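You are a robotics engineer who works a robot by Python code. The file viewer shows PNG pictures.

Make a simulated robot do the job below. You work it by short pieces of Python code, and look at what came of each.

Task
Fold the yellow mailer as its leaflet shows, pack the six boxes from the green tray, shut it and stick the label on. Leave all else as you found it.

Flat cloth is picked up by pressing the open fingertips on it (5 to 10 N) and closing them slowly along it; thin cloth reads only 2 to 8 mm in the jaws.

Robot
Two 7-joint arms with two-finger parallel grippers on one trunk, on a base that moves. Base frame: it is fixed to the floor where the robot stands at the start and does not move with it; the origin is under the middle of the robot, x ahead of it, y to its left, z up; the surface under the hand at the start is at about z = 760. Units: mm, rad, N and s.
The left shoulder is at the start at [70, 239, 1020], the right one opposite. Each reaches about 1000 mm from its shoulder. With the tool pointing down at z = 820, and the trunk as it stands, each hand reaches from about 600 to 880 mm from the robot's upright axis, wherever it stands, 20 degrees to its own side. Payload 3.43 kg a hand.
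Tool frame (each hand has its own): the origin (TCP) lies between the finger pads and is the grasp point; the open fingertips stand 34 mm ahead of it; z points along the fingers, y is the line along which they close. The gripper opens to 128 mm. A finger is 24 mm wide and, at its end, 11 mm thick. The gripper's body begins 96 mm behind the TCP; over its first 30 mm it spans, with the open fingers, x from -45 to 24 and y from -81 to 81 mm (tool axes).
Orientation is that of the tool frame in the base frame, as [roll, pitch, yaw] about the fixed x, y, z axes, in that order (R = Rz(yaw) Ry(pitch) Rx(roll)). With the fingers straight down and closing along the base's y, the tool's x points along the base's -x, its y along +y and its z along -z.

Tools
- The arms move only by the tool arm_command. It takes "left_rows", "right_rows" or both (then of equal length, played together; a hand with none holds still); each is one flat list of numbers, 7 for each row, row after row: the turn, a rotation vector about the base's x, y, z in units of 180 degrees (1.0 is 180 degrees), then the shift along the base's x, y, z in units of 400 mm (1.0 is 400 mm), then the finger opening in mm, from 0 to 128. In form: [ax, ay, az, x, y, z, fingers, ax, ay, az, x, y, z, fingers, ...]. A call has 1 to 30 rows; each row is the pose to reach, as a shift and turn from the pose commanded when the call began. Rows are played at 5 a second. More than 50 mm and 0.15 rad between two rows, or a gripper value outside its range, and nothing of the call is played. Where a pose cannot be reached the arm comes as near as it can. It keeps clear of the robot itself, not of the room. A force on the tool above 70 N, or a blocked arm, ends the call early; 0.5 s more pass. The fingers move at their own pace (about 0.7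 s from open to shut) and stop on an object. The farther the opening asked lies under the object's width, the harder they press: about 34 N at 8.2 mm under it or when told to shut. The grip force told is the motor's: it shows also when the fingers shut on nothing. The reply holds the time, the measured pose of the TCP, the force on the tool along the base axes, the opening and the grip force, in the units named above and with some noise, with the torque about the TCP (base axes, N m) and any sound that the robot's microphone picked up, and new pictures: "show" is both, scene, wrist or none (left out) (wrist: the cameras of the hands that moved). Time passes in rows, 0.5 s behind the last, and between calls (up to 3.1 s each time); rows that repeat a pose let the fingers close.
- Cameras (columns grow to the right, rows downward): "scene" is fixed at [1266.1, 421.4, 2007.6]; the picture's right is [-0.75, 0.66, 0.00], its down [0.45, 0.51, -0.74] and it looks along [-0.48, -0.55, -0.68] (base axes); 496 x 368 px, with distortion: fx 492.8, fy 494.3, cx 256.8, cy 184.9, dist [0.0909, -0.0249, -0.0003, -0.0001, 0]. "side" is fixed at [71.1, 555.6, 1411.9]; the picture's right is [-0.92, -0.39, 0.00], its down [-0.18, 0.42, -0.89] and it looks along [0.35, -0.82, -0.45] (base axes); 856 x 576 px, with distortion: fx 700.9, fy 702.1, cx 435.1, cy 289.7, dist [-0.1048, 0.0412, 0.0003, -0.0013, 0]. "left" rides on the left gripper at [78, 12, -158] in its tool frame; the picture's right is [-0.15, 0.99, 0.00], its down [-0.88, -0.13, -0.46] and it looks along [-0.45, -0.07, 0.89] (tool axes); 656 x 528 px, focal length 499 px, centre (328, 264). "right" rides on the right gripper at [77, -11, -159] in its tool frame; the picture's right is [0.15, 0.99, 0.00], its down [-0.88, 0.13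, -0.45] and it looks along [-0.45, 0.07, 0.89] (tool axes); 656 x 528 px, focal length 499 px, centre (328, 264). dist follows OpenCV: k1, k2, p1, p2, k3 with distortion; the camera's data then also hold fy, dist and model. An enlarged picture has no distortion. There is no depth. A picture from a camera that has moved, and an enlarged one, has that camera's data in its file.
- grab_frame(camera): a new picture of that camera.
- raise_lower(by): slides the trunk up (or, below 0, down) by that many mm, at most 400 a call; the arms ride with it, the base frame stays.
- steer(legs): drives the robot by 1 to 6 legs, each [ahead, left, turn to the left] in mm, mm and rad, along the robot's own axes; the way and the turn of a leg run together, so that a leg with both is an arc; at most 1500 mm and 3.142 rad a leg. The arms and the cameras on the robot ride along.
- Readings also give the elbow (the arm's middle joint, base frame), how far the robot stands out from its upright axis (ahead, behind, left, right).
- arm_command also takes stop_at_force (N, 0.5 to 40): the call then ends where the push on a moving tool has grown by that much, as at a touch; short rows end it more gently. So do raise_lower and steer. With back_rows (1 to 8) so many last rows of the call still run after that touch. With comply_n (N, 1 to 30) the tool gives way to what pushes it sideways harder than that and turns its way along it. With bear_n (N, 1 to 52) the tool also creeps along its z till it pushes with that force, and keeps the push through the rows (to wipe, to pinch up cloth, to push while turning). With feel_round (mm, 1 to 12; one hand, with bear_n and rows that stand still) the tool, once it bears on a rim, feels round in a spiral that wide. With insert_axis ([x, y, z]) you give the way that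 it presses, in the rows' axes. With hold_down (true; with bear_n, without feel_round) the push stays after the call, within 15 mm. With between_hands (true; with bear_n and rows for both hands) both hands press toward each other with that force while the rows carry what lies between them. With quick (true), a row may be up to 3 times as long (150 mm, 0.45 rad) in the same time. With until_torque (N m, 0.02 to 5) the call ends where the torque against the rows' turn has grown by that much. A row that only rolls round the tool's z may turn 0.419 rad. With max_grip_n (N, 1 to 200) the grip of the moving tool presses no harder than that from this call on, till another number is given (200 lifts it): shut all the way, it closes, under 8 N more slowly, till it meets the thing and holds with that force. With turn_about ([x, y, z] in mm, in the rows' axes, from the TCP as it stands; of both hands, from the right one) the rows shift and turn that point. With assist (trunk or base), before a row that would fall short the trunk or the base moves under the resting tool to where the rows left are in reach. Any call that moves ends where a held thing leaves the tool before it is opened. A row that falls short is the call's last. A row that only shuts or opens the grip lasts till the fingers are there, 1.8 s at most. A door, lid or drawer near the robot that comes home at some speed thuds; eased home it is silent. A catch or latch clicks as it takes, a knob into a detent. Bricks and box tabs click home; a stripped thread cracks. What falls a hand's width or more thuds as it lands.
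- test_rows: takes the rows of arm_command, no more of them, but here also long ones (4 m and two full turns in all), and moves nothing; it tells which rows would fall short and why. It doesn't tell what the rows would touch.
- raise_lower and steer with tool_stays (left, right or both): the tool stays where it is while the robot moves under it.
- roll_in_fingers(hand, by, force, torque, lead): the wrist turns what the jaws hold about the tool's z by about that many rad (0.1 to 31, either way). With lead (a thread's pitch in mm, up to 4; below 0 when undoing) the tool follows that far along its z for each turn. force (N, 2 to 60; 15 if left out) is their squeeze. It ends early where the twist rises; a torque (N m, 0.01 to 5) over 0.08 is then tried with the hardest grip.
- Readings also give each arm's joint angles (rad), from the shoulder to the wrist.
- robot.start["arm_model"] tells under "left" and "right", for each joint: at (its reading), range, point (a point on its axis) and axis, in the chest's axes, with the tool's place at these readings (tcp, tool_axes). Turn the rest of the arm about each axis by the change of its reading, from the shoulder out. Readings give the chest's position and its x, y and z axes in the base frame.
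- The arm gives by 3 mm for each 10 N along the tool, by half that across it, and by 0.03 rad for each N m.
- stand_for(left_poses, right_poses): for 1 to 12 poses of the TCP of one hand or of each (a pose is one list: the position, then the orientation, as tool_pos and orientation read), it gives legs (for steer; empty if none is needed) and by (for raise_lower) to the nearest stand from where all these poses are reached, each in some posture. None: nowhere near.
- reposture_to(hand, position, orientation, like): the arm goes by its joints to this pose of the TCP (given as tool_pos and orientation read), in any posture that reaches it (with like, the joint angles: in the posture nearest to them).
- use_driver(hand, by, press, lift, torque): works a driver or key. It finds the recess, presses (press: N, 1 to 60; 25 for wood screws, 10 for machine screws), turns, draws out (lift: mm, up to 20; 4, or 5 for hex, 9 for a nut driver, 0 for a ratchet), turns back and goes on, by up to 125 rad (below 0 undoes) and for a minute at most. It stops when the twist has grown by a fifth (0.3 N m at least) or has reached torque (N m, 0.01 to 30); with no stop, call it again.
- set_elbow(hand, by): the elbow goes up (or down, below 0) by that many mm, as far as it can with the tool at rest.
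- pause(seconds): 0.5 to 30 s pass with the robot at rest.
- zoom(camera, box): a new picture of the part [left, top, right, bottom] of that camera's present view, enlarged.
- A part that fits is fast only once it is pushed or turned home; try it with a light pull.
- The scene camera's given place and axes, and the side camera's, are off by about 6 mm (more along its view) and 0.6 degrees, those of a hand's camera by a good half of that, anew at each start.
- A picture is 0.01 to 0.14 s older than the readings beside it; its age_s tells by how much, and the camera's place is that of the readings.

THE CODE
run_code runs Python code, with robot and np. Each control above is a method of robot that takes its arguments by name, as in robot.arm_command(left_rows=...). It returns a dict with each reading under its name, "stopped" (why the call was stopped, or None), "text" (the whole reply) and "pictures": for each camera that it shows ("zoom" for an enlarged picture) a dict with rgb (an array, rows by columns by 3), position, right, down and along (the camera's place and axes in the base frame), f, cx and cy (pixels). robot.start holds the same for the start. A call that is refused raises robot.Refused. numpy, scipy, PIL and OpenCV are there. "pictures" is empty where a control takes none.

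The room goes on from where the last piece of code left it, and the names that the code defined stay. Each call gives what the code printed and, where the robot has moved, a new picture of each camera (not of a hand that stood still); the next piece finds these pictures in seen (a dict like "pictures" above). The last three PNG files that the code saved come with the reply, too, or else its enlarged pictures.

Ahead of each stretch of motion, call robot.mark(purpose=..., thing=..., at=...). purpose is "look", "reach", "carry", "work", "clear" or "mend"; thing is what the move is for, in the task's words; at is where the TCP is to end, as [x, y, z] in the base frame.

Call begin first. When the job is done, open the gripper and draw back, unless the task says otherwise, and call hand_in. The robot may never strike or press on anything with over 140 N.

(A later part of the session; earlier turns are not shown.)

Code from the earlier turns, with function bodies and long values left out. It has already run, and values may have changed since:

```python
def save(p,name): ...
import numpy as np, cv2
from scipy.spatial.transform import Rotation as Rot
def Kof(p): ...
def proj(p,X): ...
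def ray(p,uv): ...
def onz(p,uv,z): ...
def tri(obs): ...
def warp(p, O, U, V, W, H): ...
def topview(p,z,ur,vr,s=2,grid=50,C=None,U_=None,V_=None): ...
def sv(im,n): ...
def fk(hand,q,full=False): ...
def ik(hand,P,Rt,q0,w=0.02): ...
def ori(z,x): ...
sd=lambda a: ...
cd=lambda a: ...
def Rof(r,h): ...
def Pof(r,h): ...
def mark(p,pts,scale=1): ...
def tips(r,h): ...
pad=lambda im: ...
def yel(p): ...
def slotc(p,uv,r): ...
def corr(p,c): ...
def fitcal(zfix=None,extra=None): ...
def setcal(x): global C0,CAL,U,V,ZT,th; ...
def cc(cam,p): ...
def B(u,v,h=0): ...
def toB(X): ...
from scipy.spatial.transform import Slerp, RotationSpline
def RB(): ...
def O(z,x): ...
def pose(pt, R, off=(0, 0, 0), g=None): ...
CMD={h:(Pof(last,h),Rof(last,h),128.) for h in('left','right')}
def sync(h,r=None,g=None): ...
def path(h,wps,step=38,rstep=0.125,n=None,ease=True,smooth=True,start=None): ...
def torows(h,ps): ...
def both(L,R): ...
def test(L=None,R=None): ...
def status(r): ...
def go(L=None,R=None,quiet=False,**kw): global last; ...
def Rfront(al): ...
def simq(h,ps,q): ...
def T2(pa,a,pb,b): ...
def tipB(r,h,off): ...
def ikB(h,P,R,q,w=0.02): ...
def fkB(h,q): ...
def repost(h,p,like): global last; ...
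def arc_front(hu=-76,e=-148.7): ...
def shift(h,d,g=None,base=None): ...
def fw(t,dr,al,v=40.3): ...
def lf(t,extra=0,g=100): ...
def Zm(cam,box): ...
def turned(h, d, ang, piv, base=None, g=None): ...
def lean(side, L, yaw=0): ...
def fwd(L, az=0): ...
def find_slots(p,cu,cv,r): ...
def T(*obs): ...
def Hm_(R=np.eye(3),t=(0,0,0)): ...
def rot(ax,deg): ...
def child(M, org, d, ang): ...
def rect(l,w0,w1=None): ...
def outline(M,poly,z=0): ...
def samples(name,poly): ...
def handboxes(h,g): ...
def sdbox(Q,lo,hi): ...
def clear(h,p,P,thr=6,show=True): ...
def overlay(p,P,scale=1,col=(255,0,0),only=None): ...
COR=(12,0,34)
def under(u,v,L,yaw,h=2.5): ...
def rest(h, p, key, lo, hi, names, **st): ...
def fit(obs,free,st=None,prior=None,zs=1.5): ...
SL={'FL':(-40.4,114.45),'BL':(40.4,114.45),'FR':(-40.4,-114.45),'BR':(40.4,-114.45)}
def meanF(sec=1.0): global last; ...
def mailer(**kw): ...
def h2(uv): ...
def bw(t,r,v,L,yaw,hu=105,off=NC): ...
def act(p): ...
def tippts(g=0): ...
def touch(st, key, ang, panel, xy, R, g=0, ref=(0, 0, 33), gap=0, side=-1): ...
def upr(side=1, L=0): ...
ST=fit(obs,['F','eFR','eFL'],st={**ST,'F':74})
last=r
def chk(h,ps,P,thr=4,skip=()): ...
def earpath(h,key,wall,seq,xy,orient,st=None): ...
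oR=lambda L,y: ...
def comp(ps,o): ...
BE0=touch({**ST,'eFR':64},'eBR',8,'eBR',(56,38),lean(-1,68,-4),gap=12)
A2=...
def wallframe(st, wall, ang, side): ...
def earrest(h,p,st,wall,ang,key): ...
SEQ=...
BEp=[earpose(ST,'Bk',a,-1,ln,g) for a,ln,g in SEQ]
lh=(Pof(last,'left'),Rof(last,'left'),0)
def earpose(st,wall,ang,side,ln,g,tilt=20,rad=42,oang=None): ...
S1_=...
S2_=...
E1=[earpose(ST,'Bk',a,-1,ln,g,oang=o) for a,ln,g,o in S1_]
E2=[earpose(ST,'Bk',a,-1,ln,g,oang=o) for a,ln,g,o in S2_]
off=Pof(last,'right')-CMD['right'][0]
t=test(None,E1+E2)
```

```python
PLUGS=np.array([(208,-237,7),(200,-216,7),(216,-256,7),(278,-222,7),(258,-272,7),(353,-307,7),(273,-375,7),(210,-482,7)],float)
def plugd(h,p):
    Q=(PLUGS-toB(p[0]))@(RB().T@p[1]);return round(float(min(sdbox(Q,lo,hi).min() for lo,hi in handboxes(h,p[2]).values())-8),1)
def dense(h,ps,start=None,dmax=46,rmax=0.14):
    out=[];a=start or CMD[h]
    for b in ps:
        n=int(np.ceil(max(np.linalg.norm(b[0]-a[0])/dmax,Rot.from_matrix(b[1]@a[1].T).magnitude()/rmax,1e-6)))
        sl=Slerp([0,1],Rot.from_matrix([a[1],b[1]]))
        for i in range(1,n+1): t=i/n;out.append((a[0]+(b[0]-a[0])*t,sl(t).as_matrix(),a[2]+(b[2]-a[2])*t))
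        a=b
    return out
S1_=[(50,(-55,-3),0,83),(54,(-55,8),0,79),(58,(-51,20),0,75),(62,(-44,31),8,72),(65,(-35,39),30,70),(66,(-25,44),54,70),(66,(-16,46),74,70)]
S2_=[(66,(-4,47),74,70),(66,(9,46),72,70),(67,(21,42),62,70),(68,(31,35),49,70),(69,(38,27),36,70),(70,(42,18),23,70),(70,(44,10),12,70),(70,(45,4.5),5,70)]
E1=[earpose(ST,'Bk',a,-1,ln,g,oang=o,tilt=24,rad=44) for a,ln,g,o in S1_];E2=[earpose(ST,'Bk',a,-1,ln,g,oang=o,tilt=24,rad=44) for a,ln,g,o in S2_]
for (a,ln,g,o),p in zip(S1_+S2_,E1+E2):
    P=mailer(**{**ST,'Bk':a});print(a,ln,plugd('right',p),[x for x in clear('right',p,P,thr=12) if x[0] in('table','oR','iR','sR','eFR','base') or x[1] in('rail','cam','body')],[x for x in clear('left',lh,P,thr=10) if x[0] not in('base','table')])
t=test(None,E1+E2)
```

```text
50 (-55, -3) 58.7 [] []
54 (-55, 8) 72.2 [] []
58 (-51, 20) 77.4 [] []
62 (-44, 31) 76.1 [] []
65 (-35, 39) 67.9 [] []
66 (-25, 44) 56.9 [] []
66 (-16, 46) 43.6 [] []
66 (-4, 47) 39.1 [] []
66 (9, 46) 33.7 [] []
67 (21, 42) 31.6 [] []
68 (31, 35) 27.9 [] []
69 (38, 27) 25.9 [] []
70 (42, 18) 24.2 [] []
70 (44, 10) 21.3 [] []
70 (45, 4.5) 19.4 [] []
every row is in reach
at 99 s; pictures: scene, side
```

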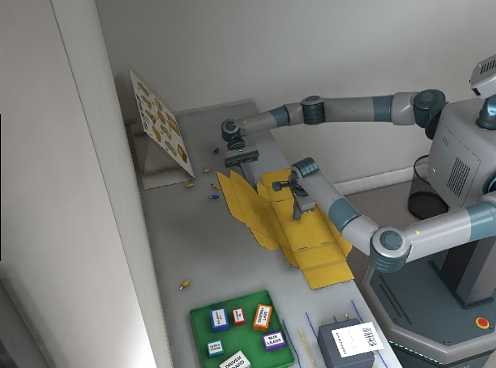

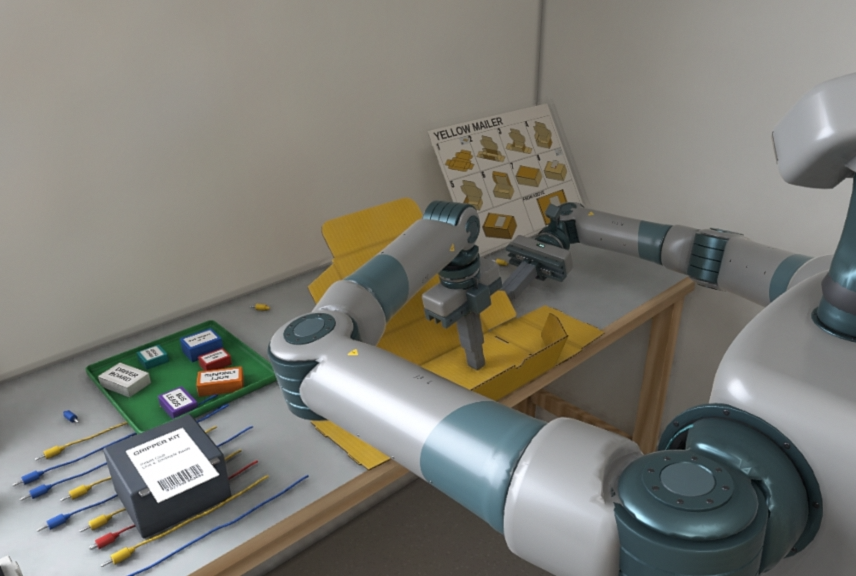

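```python
robot.mark(purpose='work',thing='right back ear of the yellow mailer',at=E2[-1][0].round().tolist())
r=go(R=dense('right',comp(E1,off*0.6)),max_grip_n=10)
zz3=Zm('side',[400,230,640,390]);S_={**ST,'Bk':66,'eBR':80}
sv(overlay(zz3,mailer(**S_)),'b.png');sv(overlay(cc('right',robot.grab_frame(camera='right')['pictures']['right']),mailer(**S_)),'a.png')
```

```text
left tcp [ 35.6 -31.9  36.9] cmd [ 35.7 -32.   36.7] z [-0.035 -0.211 -0.977] x [ 0.999 -0.011 -0.034] F [ 2.   1.1 28.1] M [ 0.   -0.23  0.03] w 0.0 gf 23.9 q [1.466, 0.101, -1.396, 1.45, -1.613, 1.52, 1.319]
right tcp [ 109.3 -183.6   58.8] cmd [ 110.7 -183.    60.1] z [-0.125  0.917 -0.379] x [0.321 0.399 0.859] F [-0.2 -1.  -0.2] M [0.06 0.01 0.06] w 74.2 gf 0.4 q [1.206, 0.827, -1.183, 1.117, -0.66, 1.459, -1.154]
t 100.7 chest [-117.1, -36.4, 1020.8] stopped: None ['left_still pressing with: 28', "right joints allow a turn about the tool's z of: [4.712, -1.92]"]
at 101 s; pictures: scene, right, side, b.png, a.png
```

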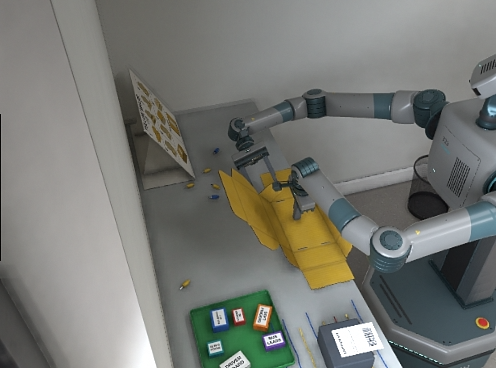

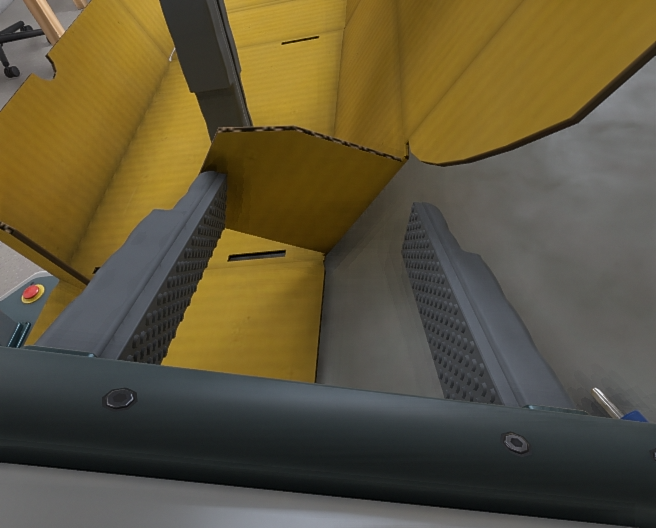

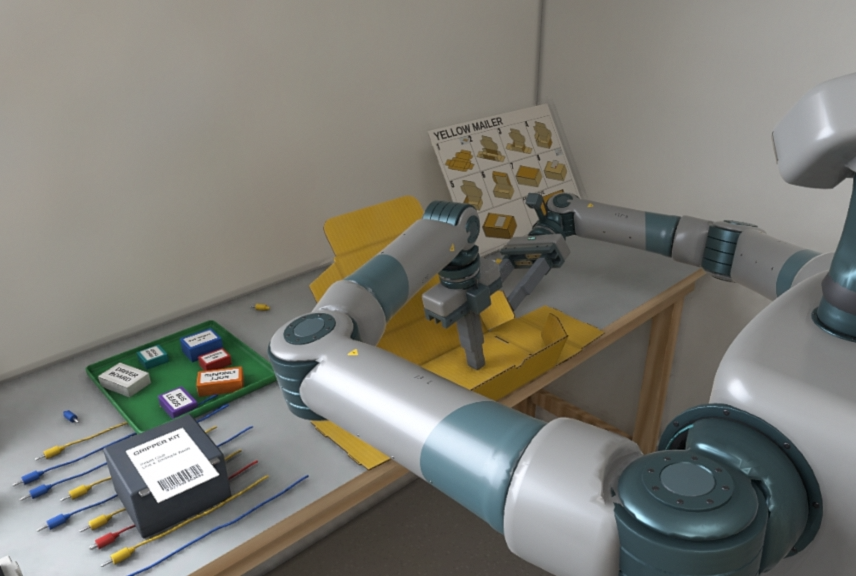

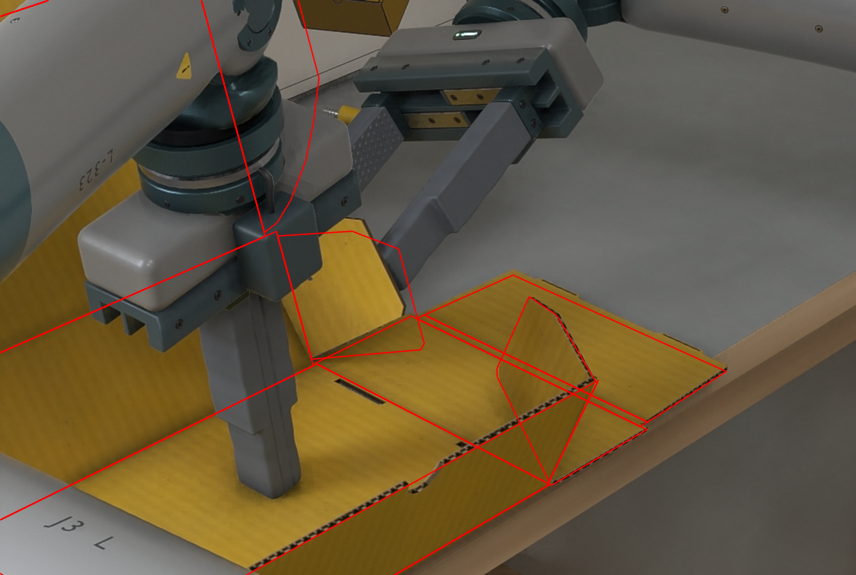

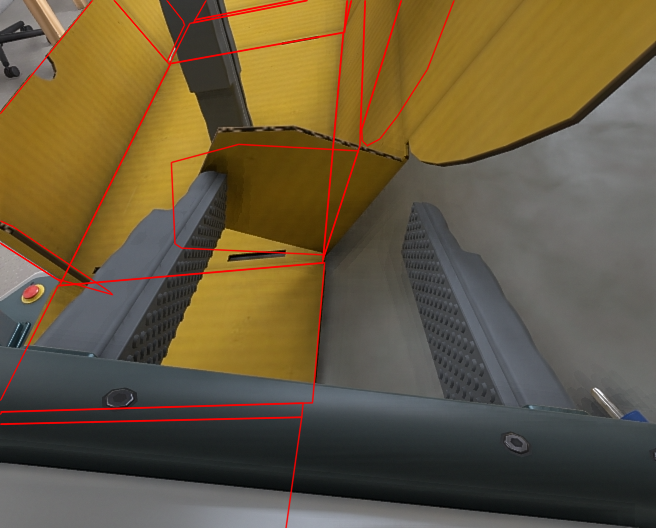

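```python
pr=cc('right',seen['right'])
obs=[(pr,'eBR',(72,56),(219,129)),(pr,'eBR',(47,68),(296,128)),(pr,'eBR',(0,70.5),(403,160)),(zz3,'eBR',(72,56),(362,219)),(zz3,'eBR',(72,6.5),(405,313))]
obs=[o+(0,) for o in obs]
ST=fit(obs,['Bk','eBR'],st={**ST,'Bk':50,'eBR':80})
S2_=[(50,(-8,48),66,68),(50,(3,47),66,66),(51,(13,45),63,66),(54,(23,41),55,66),(58,(32,34),44,67),(62,(38,26),33,68),(66,(42,18),23,69),(69,(44,10),12,70),(70,(45,4.5),5,70)]
E2=[earpose(ST,'Bk',a,-1,ln,g,oang=o,tilt=24,rad=42) for a,ln,g,o in S2_]
print(toB(CMD['right'][0]))
for (a,ln,g,o),p in zip(S2_,E2):
    P=mailer(**{**ST,'Bk':a});print(a,ln,toB(p[0]).round(),plugd('right',p),[x for x in clear('right',p,P,thr=8) if x[0]!='eBR'])
t=test(None,E2)
```

```text
{'Bk': 50.5, 'eBR': 83.0} res [0.5 1.3 2.2 0.9 1.7]
[ 110.68419638 -183.04165418   60.14462189]
50 (-8, 48) [ 122. -177.   65.] 35.9 []
50 (3, 47) [ 123. -166.   63.] 27.1 []
51 (13, 45) [ 122. -156.   62.] 23.3 [('dR', 'f+', 7.9), ('dR', 'F+', 7.9)]
54 (23, 41) [ 119. -146.   61.] 22.9 [('Bk', 'f+', 7.0), ('lid', 'f+', 7.1), ('dR', 'f+', 5.6), ('dR', 'F+', 5.4)]
58 (32, 34) [ 116. -137.   59.] 20.6 [('Bk', 'f+', 4.1), ('Bk', 'F+', 4.6), ('lid', 'f+', 4.2), ('dR', 'f+', 3.6), ('dR', 'F+', 3.2)]
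62 (38, 26) [ 114. -131.   57.] 20.2 [('Bk', 'f+', 2.4), ('Bk', 'F+', 2.4), ('lid', 'f+', 2.7), ('lid', 'F+', 3.7), ('dR', 'f+', 3.1), ('dR', 'F+', 2.2)]
66 (42, 18) [ 113. -127.   56.] 20.4 [('Bk', 'f+', 2.1), ('Bk', 'F+', 1.9), ('lid', 'f+', 2.5), ('lid', 'F+', 2.3), ('dR', 'f+', 3.7), ('dR', 'F+', 1.9)]
69 (44, 10) [ 113. -125.   55.] 20.0 [('Bk', 'f+', 0.0), ('Bk', 'F+', -0.0), ('lid', 'f+', 1.7), ('lid', 'F+', 0.6), ('dR', 'f+', 4.1), ('dR', 'F+', 0.3)]
70 (45, 4.5) [ 114. -124.   54.] 18.5 [('Bk', 'f+', -1.0), ('Bk', 'f-', 3.0), ('Bk', 'F+', -1.0), ('Bk', 'F-', 3.0), ('lid', 'f+', 1.5), ('lid', 'f-', 3.9), ('lid', 'F+', -0.1), ('lid', 'F-', 3.2), ('dR', 'f+', 4.6), ('dR', 'f-', 6.0), ('dR', 'F+', -0.5), ('dR', 'F-', 3.0)]
every row is in reach
at 101 s; pictures: scene, side
```

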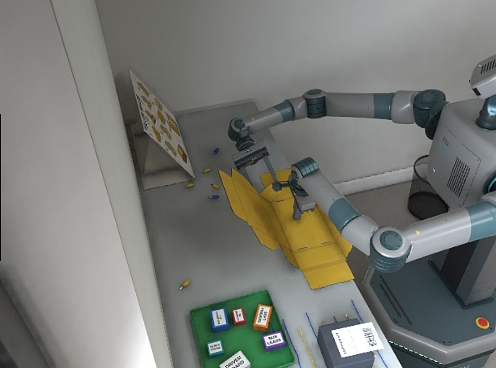

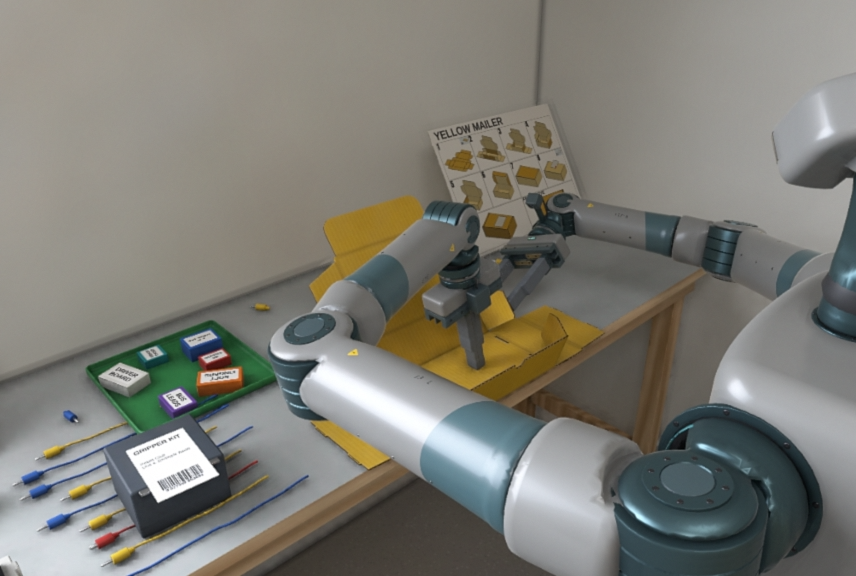

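```python
off=Pof(last,'right')-CMD['right'][0]
r=go(R=dense('right',comp(E2,off*0.6)),max_grip_n=10)
```

```text
left tcp [ 34.4 -27.9  35.9] cmd [ 35.7 -32.   36.7] z [-0.04  -0.193 -0.98 ] x [ 0.999 -0.003 -0.04 ] F [-4.6 14.  27.8] M [0.48 0.   0.12] w 0.0 gf 24.3 q [1.471, 0.103, -1.4, 1.449, -1.606, 1.538, 1.326]
right tcp [ 119.7 -135.5   58.9] cmd [ 114.9 -123.5   55. ] z [-0.089  0.92  -0.382] x [0.329 0.389 0.86 ] F [  8.2 -19.2   4.1] M [-0.05 -0.19 -0.76] w 47.6 gf 3.8 q [1.197, 0.787, -1.178, 1.19, -0.695, 1.335, -1.087]
t 103.0 chest [-117.6, -36.9, 1020.8] stopped: None ['left_still pressing with: 28', "right joints allow a turn about the tool's z of: [4.712, -2.094]"]
at 103 s; pictures: scene, right, left, side
```

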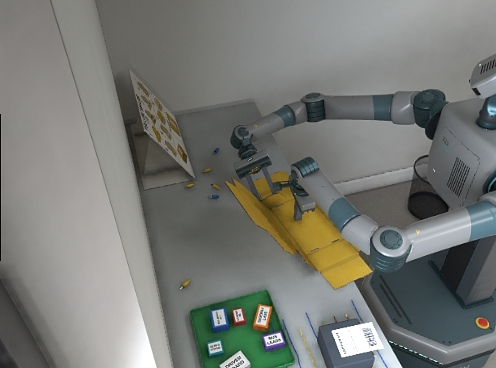

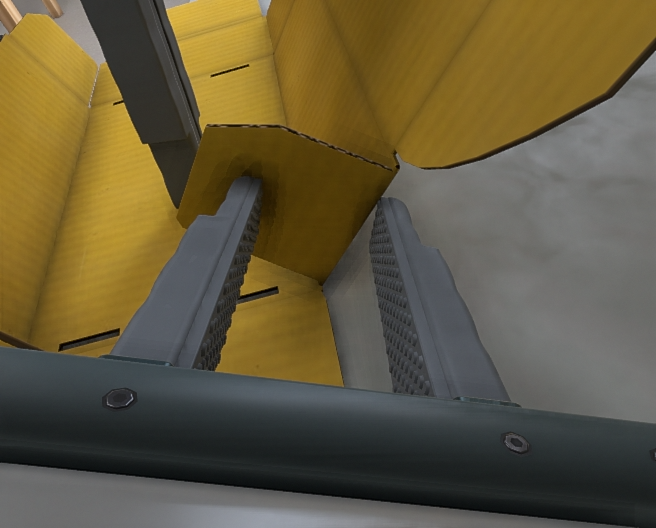

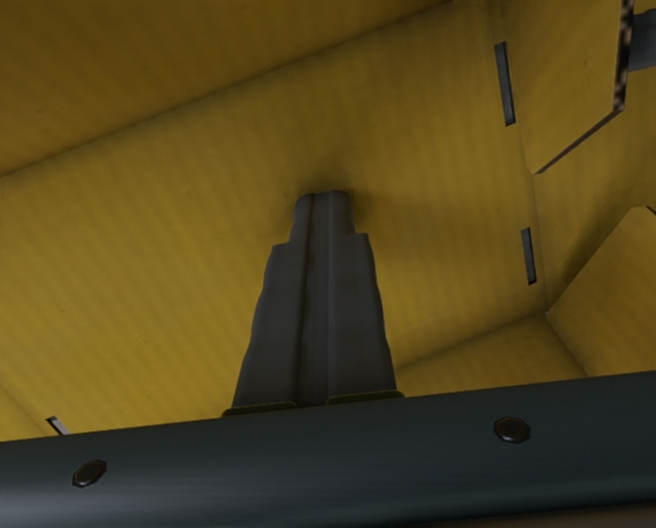

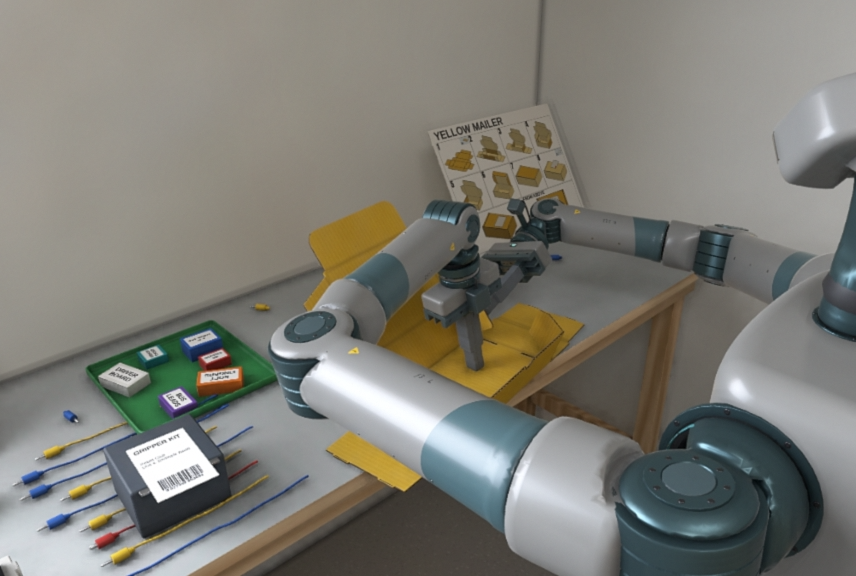

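```python
pr=cc('right',seen['right']);pl=cc('left',seen['left']);sdd=cc('side',seen['side'])
zs3=Zm('scene',[200,140,400,290]);zz3=Zm('side',[400,230,640,410])
obs=[(pl,'base',SL['BR'],(504,83)),(pl,'base',SL['FR'],(528,255)),(pr,'base',SL['FR'],(90,339)),(pr,'base',SL['BL'],(230,70)),(sdd,'iL',(70.5,70.5),(404,490)),(sdd,'iL',(70.5,-70.5),(326,448)),(sdd,'iR',(70.5,-70.5),(584,323)),
(pr,'eBR',(72,56),(206,126),0),(pr,'eBR',(47,68),(281,126),0),(pr,'eBR',(0,70.5),(397,171),0),(pr,'eBR',(72,6.5),(177,217),0),(pl,'eBR',(72,6.5),(537,173),0),(pl,'eBR',(72,56),(619,108),0),(sdd,'dL',(64,-120),(304,303))]
ST=fit(obs,['u','v','yaw','Bk','eBR'],st={**ST,'yaw':10,'eBR':100})
sv(overlay(zs3,mailer(**ST),2),'c.png');sv(overlay(zz3,mailer(**ST)),'b.png');sv(overlay(pr,mailer(**ST)),'a.png')
print(clear('right',(Pof(last,'right'),Rof(last,'right'),47.6),mailer(**ST),thr=8))
```

```text
{'u': 11.7, 'v': -6.3, 'yaw': 10.4, 'Bk': 53.1, 'eBR': 105.9} res [1.3 0.6 0.6 0.3 1.4 2.2 2.7 1.6 1.  1.3 1.5 0.6 0.7 1.9]
[('Bk', 'f+', -1.8), ('eBR', 'f+', -1.8), ('eBR', 'f-', -0.4)]
at 105 s; pictures: c.png, b.png, a.png
```

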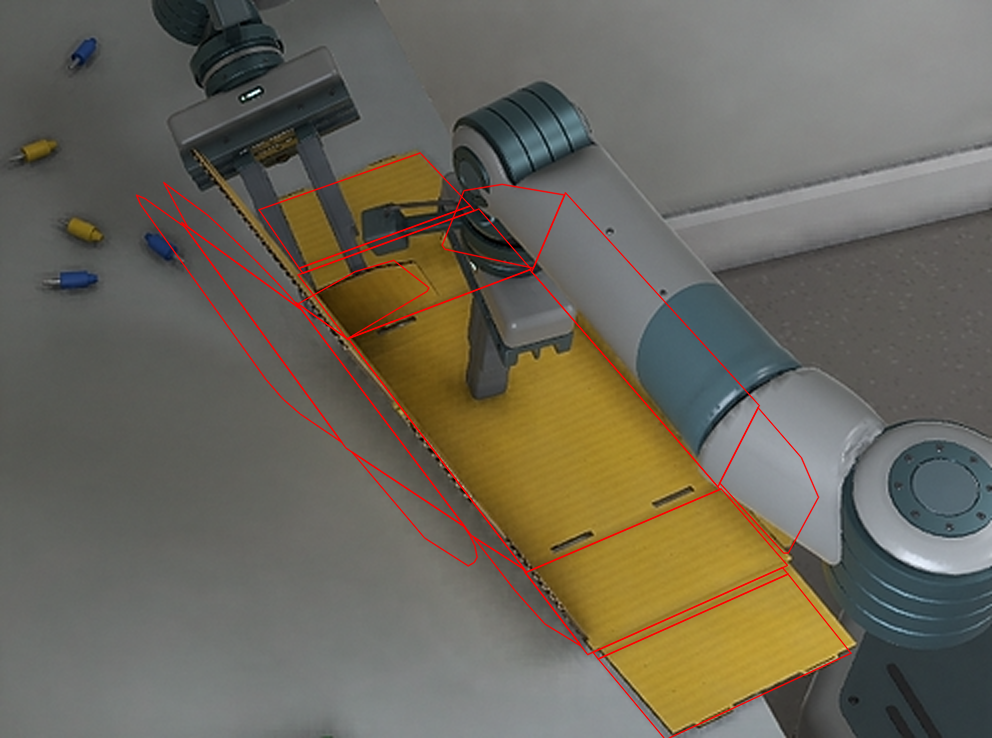

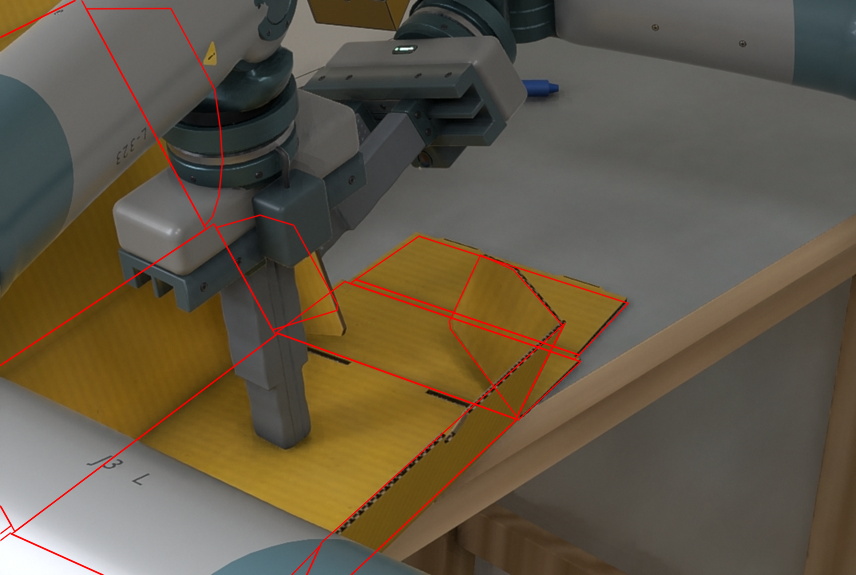

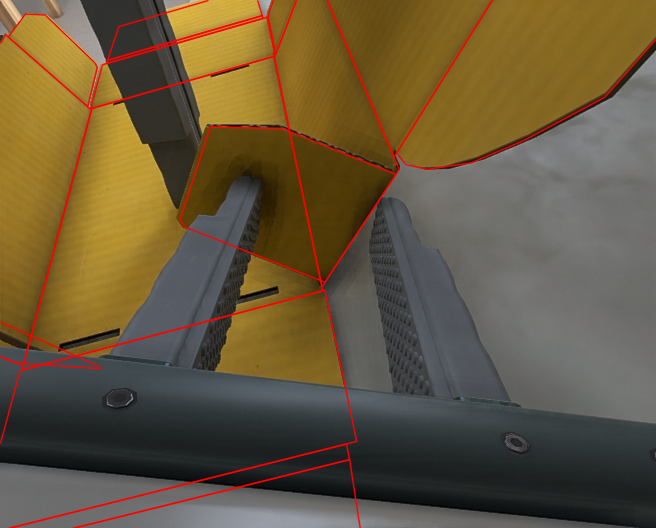

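```python
r=meanF(0.5);status(r)
def G(cam): return cc(cam,robot.grab_frame(camera=cam)['pictures'][cam])
pr=G('right');pl=G('left');zs3=Zm('scene',[200,140,400,290]);zz3=Zm('side',[400,230,640,410])
sv(np.hstack([pr['rgb'],pl['rgb']]).astype(np.uint8),'a.png')
sv(cv2.resize(zs3['rgb'],None,fx=2,fy=2,interpolation=cv2.INTER_CUBIC),'c.png');save(zz3,'b.png')
```

```text
left meanF [-4.9  15.46 27.88] M [ 0.5  -0.05  0.12] tcp [ 34.5 -27.4  35.9]
right meanF [  7.42 -22.71   2.29] M [ 0.03 -0.03 -0.28] tcp [ 117.4 -137.3   56.7]
left tcp [ 34.5 -27.4  35.9] cmd [ 35.7 -32.   36.7] z [-0.04  -0.189 -0.981] x [ 0.999 -0.004 -0.04 ] F [-5.4 16.  27.6] M [ 0.5  -0.05  0.12] w 0.0 gf 24.8 q [1.471, 0.103, -1.401, 1.45, -1.606, 1.539, 1.328]
right tcp [ 117.4 -137.3   56.7] cmd [ 114.9 -123.5   55. ] z [-0.105  0.919 -0.381] x [0.328 0.394 0.859] F [  6.8 -22.4   3.2] M [ 0.03 -0.03 -0.28] w 5.9 gf 6.7 q [1.197, 0.78, -1.176, 1.175, -0.695, 1.358, -1.091]
t 108.0 chest [-117.1, -36.8, 1021.8] stopped: None ['left_mean force: [1.68, 16.13, 27.88]', 'left_still pressing with: 28', 'right_mean force: [-2.26, -23.78, 2.29]']
at 108 s; pictures: scene, right, side, a.png, c.png, b.png
```

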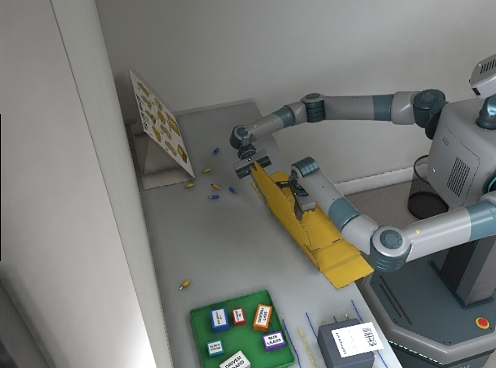

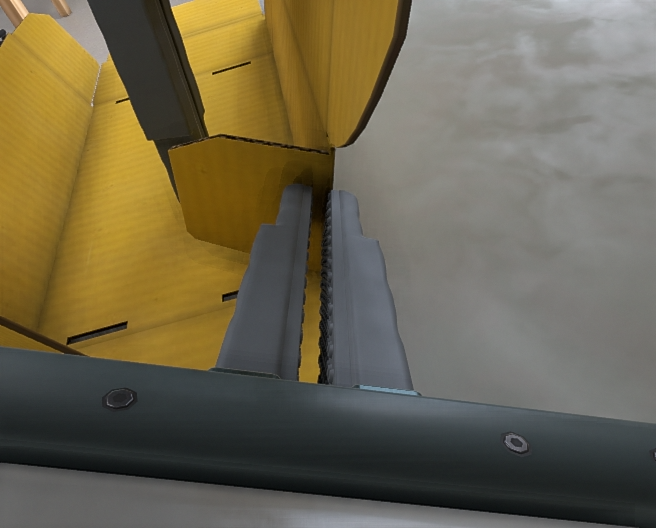

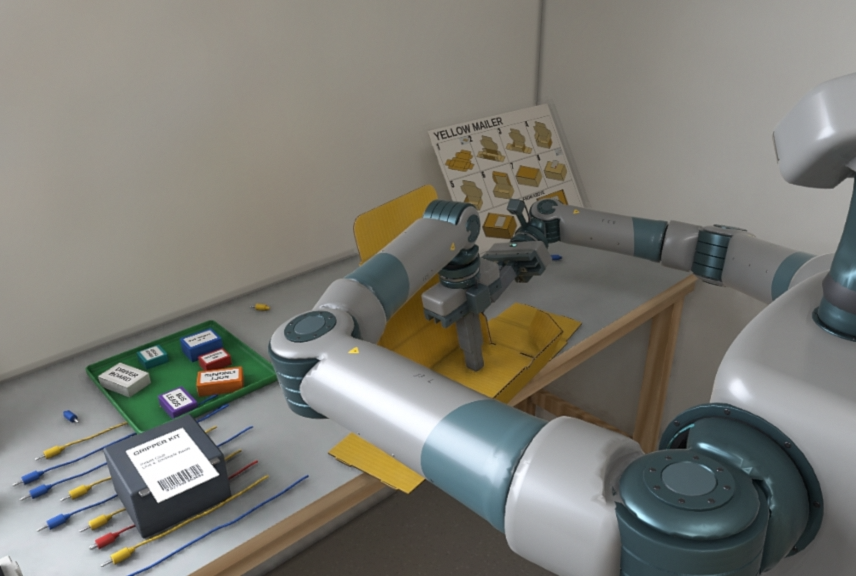

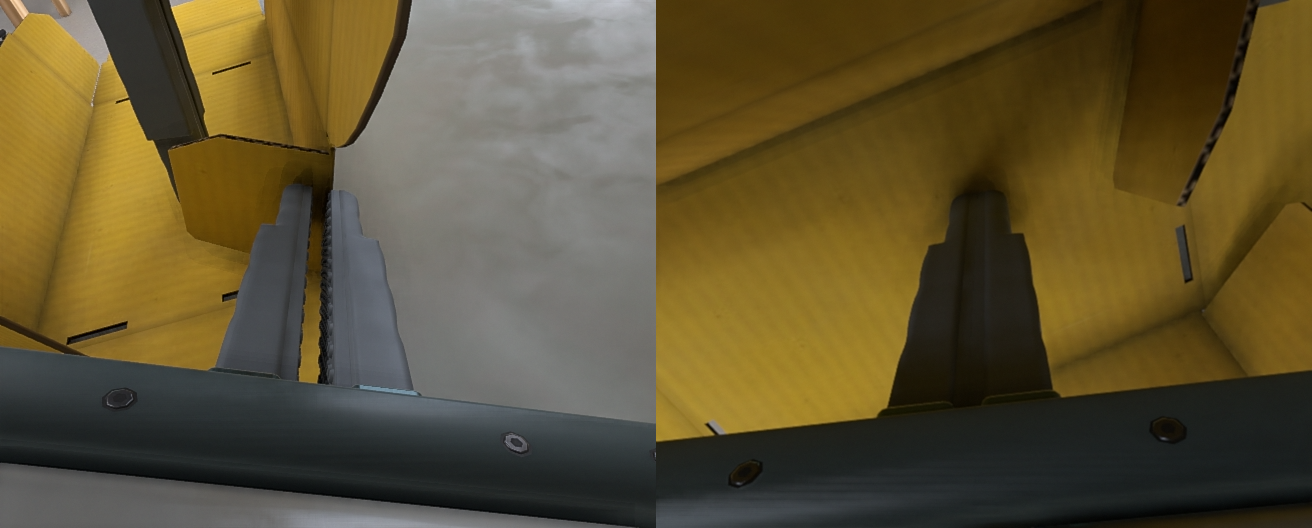

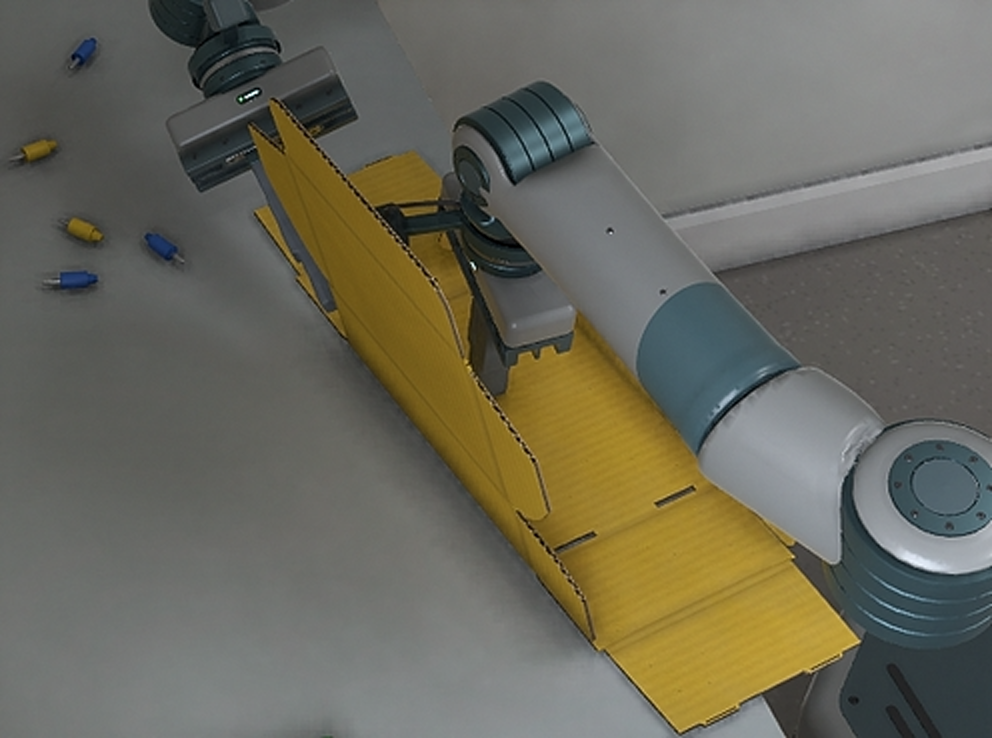

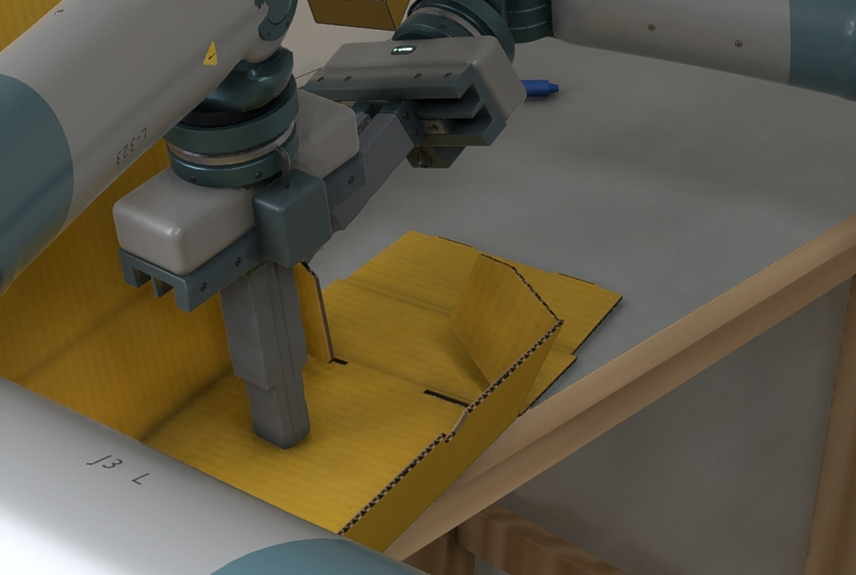

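```python
obs=[(pl,'base',SL['FR'],(528,254)),(pr,'base',SL['FR'],(97,333)),(pr,'base',SL['BL'],(231,68)),(zs3,'base',SL['BL'],h2((575,542))),(zs3,'base',SL['FL'],h2((675,496))),(zz3,'iR',(70.5,-70.5),(622,296)),(zz3,'iR',(70.5,70.5),(412,231)),
(pr,'eBR',(72,56),(170,150),0),(pr,'eBR',(47,68),(214,136),0),(pr,'eBR',(0,70.5),(333,153),0),(pr,'eBR',(72,6.5),(187,232),0),(pl,'eBR',(72,6.5),(459,188),0),(pl,'eBR',(72,56),(527,203),0),(zs3,'dR',(64,120),h2((251,124)),0),(zs3,'dL',(64,-120),h2((537,462)),0)]
ST=fit(obs,['u','v','yaw','Bk','eBR','lid'],st={**ST,'Bk':80})
print(clear('left',(Pof(last,'left'),Rof(last,'left'),0),mailer(**ST),thr=8))
o,l,r_,n=wallframe(ST,'Bk',ST['Bk'],-1)
Rp=[shift('right',-l*d+np.array([du,0,0]),g=6) for d,du in [(8,0),(17,1),(28,3),(42,6),(56,8),(64,8)]]
robot.mark(purpose='mend',thing='right back ear of the yellow mailer',at=Rp[-1][0].round().tolist())
r=go(R=Rp,max_grip_n=200)
pr=G('right');zs3=Zm('scene',[200,140,400,290]);zz3=Zm('side',[400,230,640,410])
S_={**ST,'Bk':50,'eBR':60,'lid':0}
sv(overlay(zs3,mailer(**S_),2),'c.png');sv(overlay(zz3,mailer(**S_)),'b.png')
```

```text
{'u': 8.9, 'v': -5.1, 'yaw': 11.7, 'Bk': 75.8, 'eBR': 118.5, 'lid': -1.3} res [0.3 0.9 1.4 1.6 2.2 1.7 2.  0.7 3.2 2.5 1.9 1.1 0.5 1.5 0.7]
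[('base', 'f+', -0.4), ('base', 'f-', -2.5), ('lid', 'cam', -9.3), ('flap', 'cam', -1.1), ('table', 'f+', 2.1), ('table', 'f-', -0.1)]
left tcp [ 34.7 -27.8  35.9] cmd [ 35.7 -32.   36.7] z [-0.04  -0.196 -0.98 ] x [ 0.999 -0.007 -0.039] F [-3.  11.4 27.8] M [ 0.37 -0.09  0.06] w 0.0 gf 25.1 q [1.468, 0.101, -1.401, 1.449, -1.609, 1.532, 1.325]
right tcp [ 135.4 -186.2   55.8] cmd [ 135.8 -186.1   55. ] z [-0.12   0.917 -0.38 ] x [0.32  0.397 0.86 ] F [-0.1  0.3  0.1] M [ 0.   -0.01 -0.01] w 5.1 gf 0.1 q [1.232, 0.749, -1.19, 0.949, -0.672, 1.529, -1.206]
t 109.8 chest [-117.0, -33.6, 1023.3] stopped: None ['left_still pressing with: 28', "right joints allow a turn about the tool's z of: [4.712, -1.92]"]
at 110 s; pictures: scene, right, side, c.png, b.png
```

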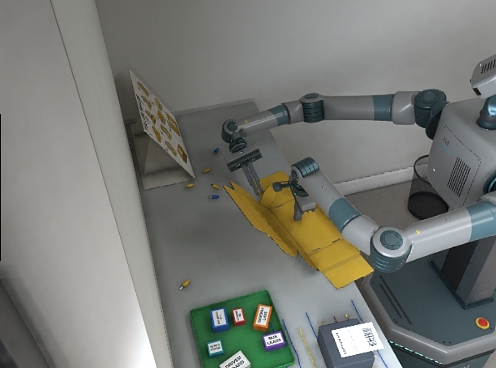

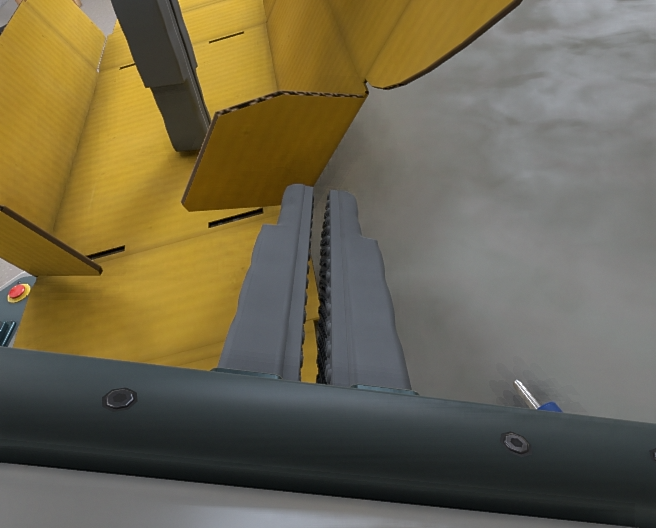

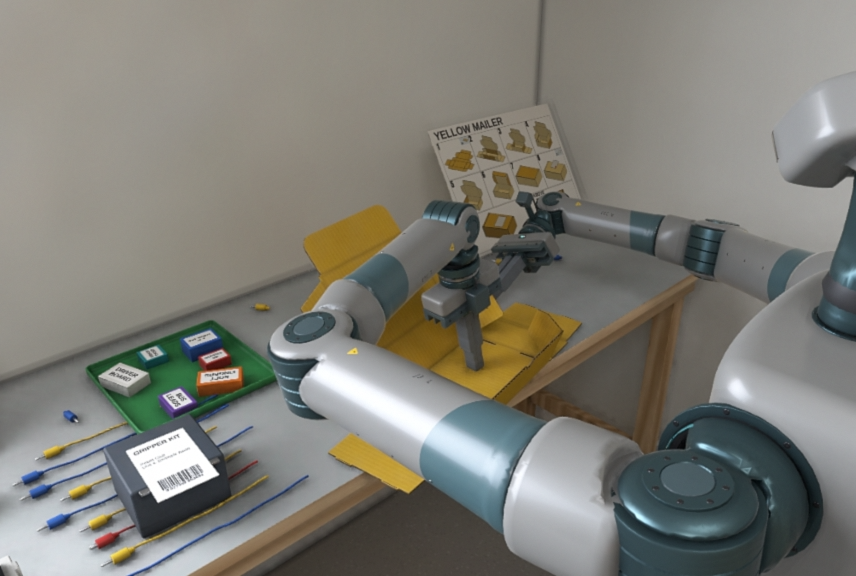

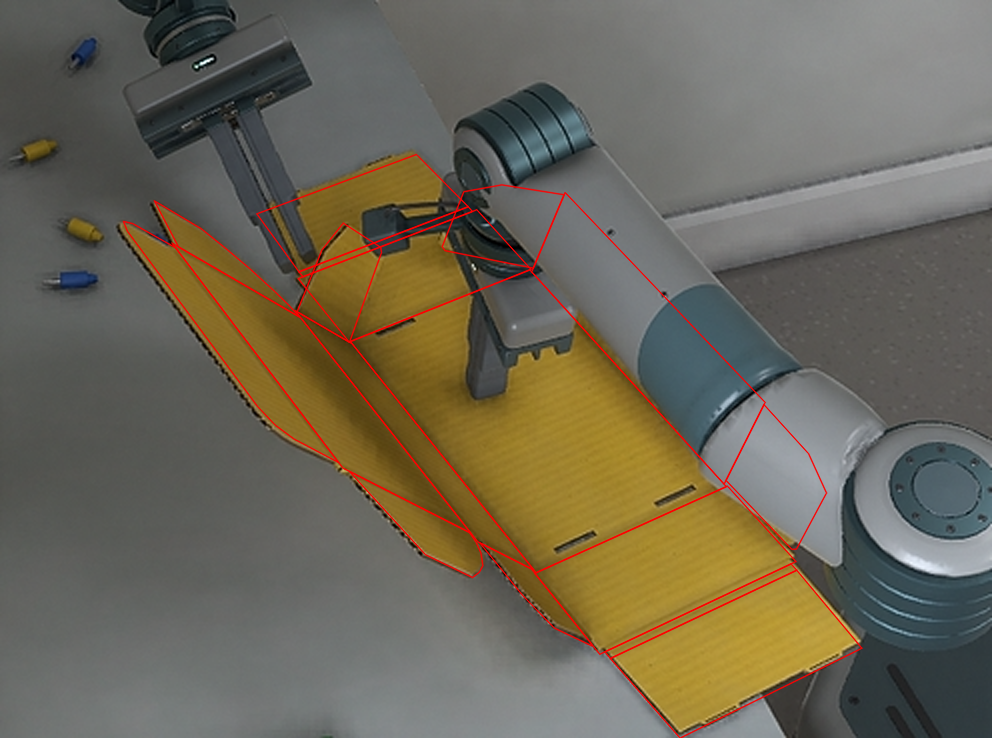

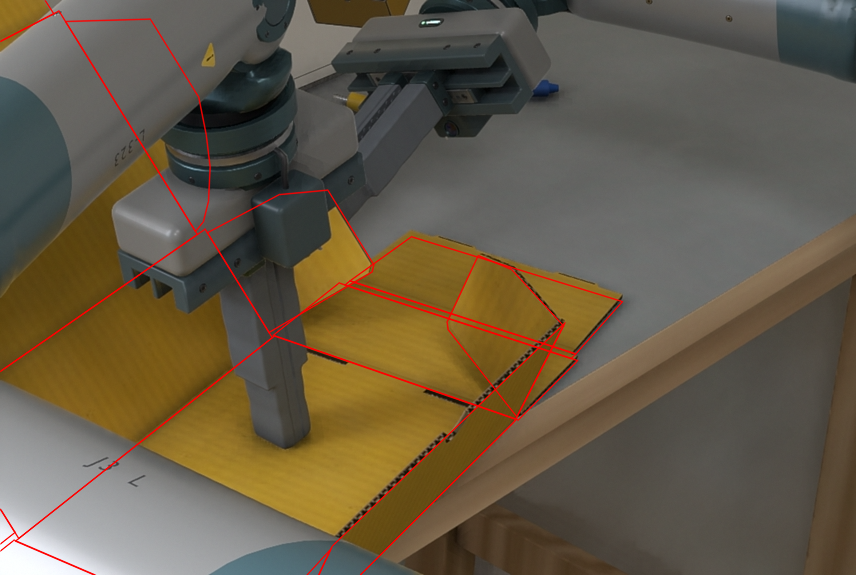

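```python
pl=G('left')
obs=[(pr,'base',SL['FR'],(108,252)),(pr,'base',SL['BR'],(236,218)),(pr,'base',SL['BL'],(226,38)),(zs3,'base',SL['BL'],h2((575,542))),(zs3,'base',SL['FL'],h2((675,496))),(zs3,'base',SL['BR'],h2((395,327))),(zz3,'iR',(70.5,-70.5),(622,296)),(zz3,'iR',(70.5,70.5),(412,231)),
(pr,'eBR',(72,56),(217,111),0),(pr,'eBR',(47,68),(279,93),0),(pr,'eBR',(0,70.5),(366,96),0),(pr,'eBR',(72,6.5),(183,203),0),(zs3,'eBR',(72,56),h2((346,224)),0),(zs3,'dR',(64,120),h2((153,203)),0),(zs3,'dL',(64,-120),h2((421,554)),0),(zz3,'eFR',(72,-56),(481,253),0),(pr,'eFR',(72,-6.5),(101,269),0),(zz3,'F',(72.5,118),(560,322),0)]
ST=fit(obs,['u','v','yaw','Bk','eBR','lid','eFR','F'],st={**ST,'Bk':50,'eBR':60})
sv(overlay(pr,mailer(**ST)),'a.png')
```

```text
{'u': 10.3, 'v': -5.4, 'yaw': 11.7, 'Bk': 50.4, 'eBR': 66.2, 'lid': -0.9, 'eFR': 61.1, 'F': 71.4} res [5.2 0.9 0.8 1.2 1.7 0.6 1.4 2.1 0.8 1.5 2.3 0.5 2.7 1.7 1.  0.3 1.4 1.5]
at 110 s; pictures: a.png
```

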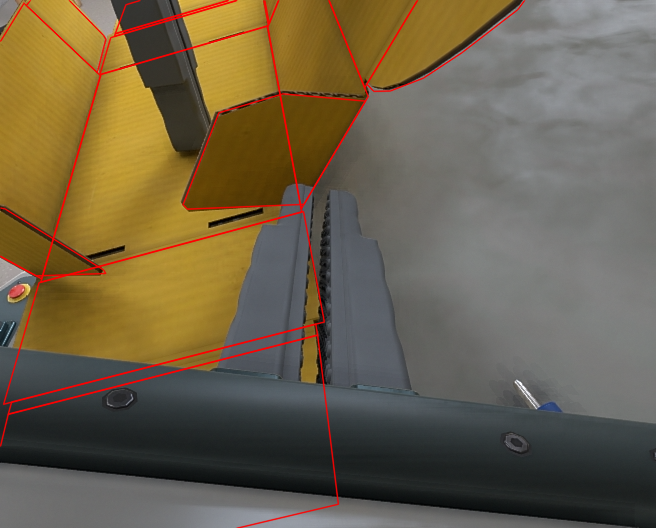

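```python
s_=G('side');c_=G('scene');l_=G('left');r_=G('right')
P=mailer(**ST)
sv(overlay(s_,P,1.5),'a.png');sv(overlay(c_,P,2),'b.png');sv(np.hstack([overlay(l_,P),overlay(r_,P)]),'c.png')
```

```text
at 110 s; pictures: a.png, b.png, c.png
```

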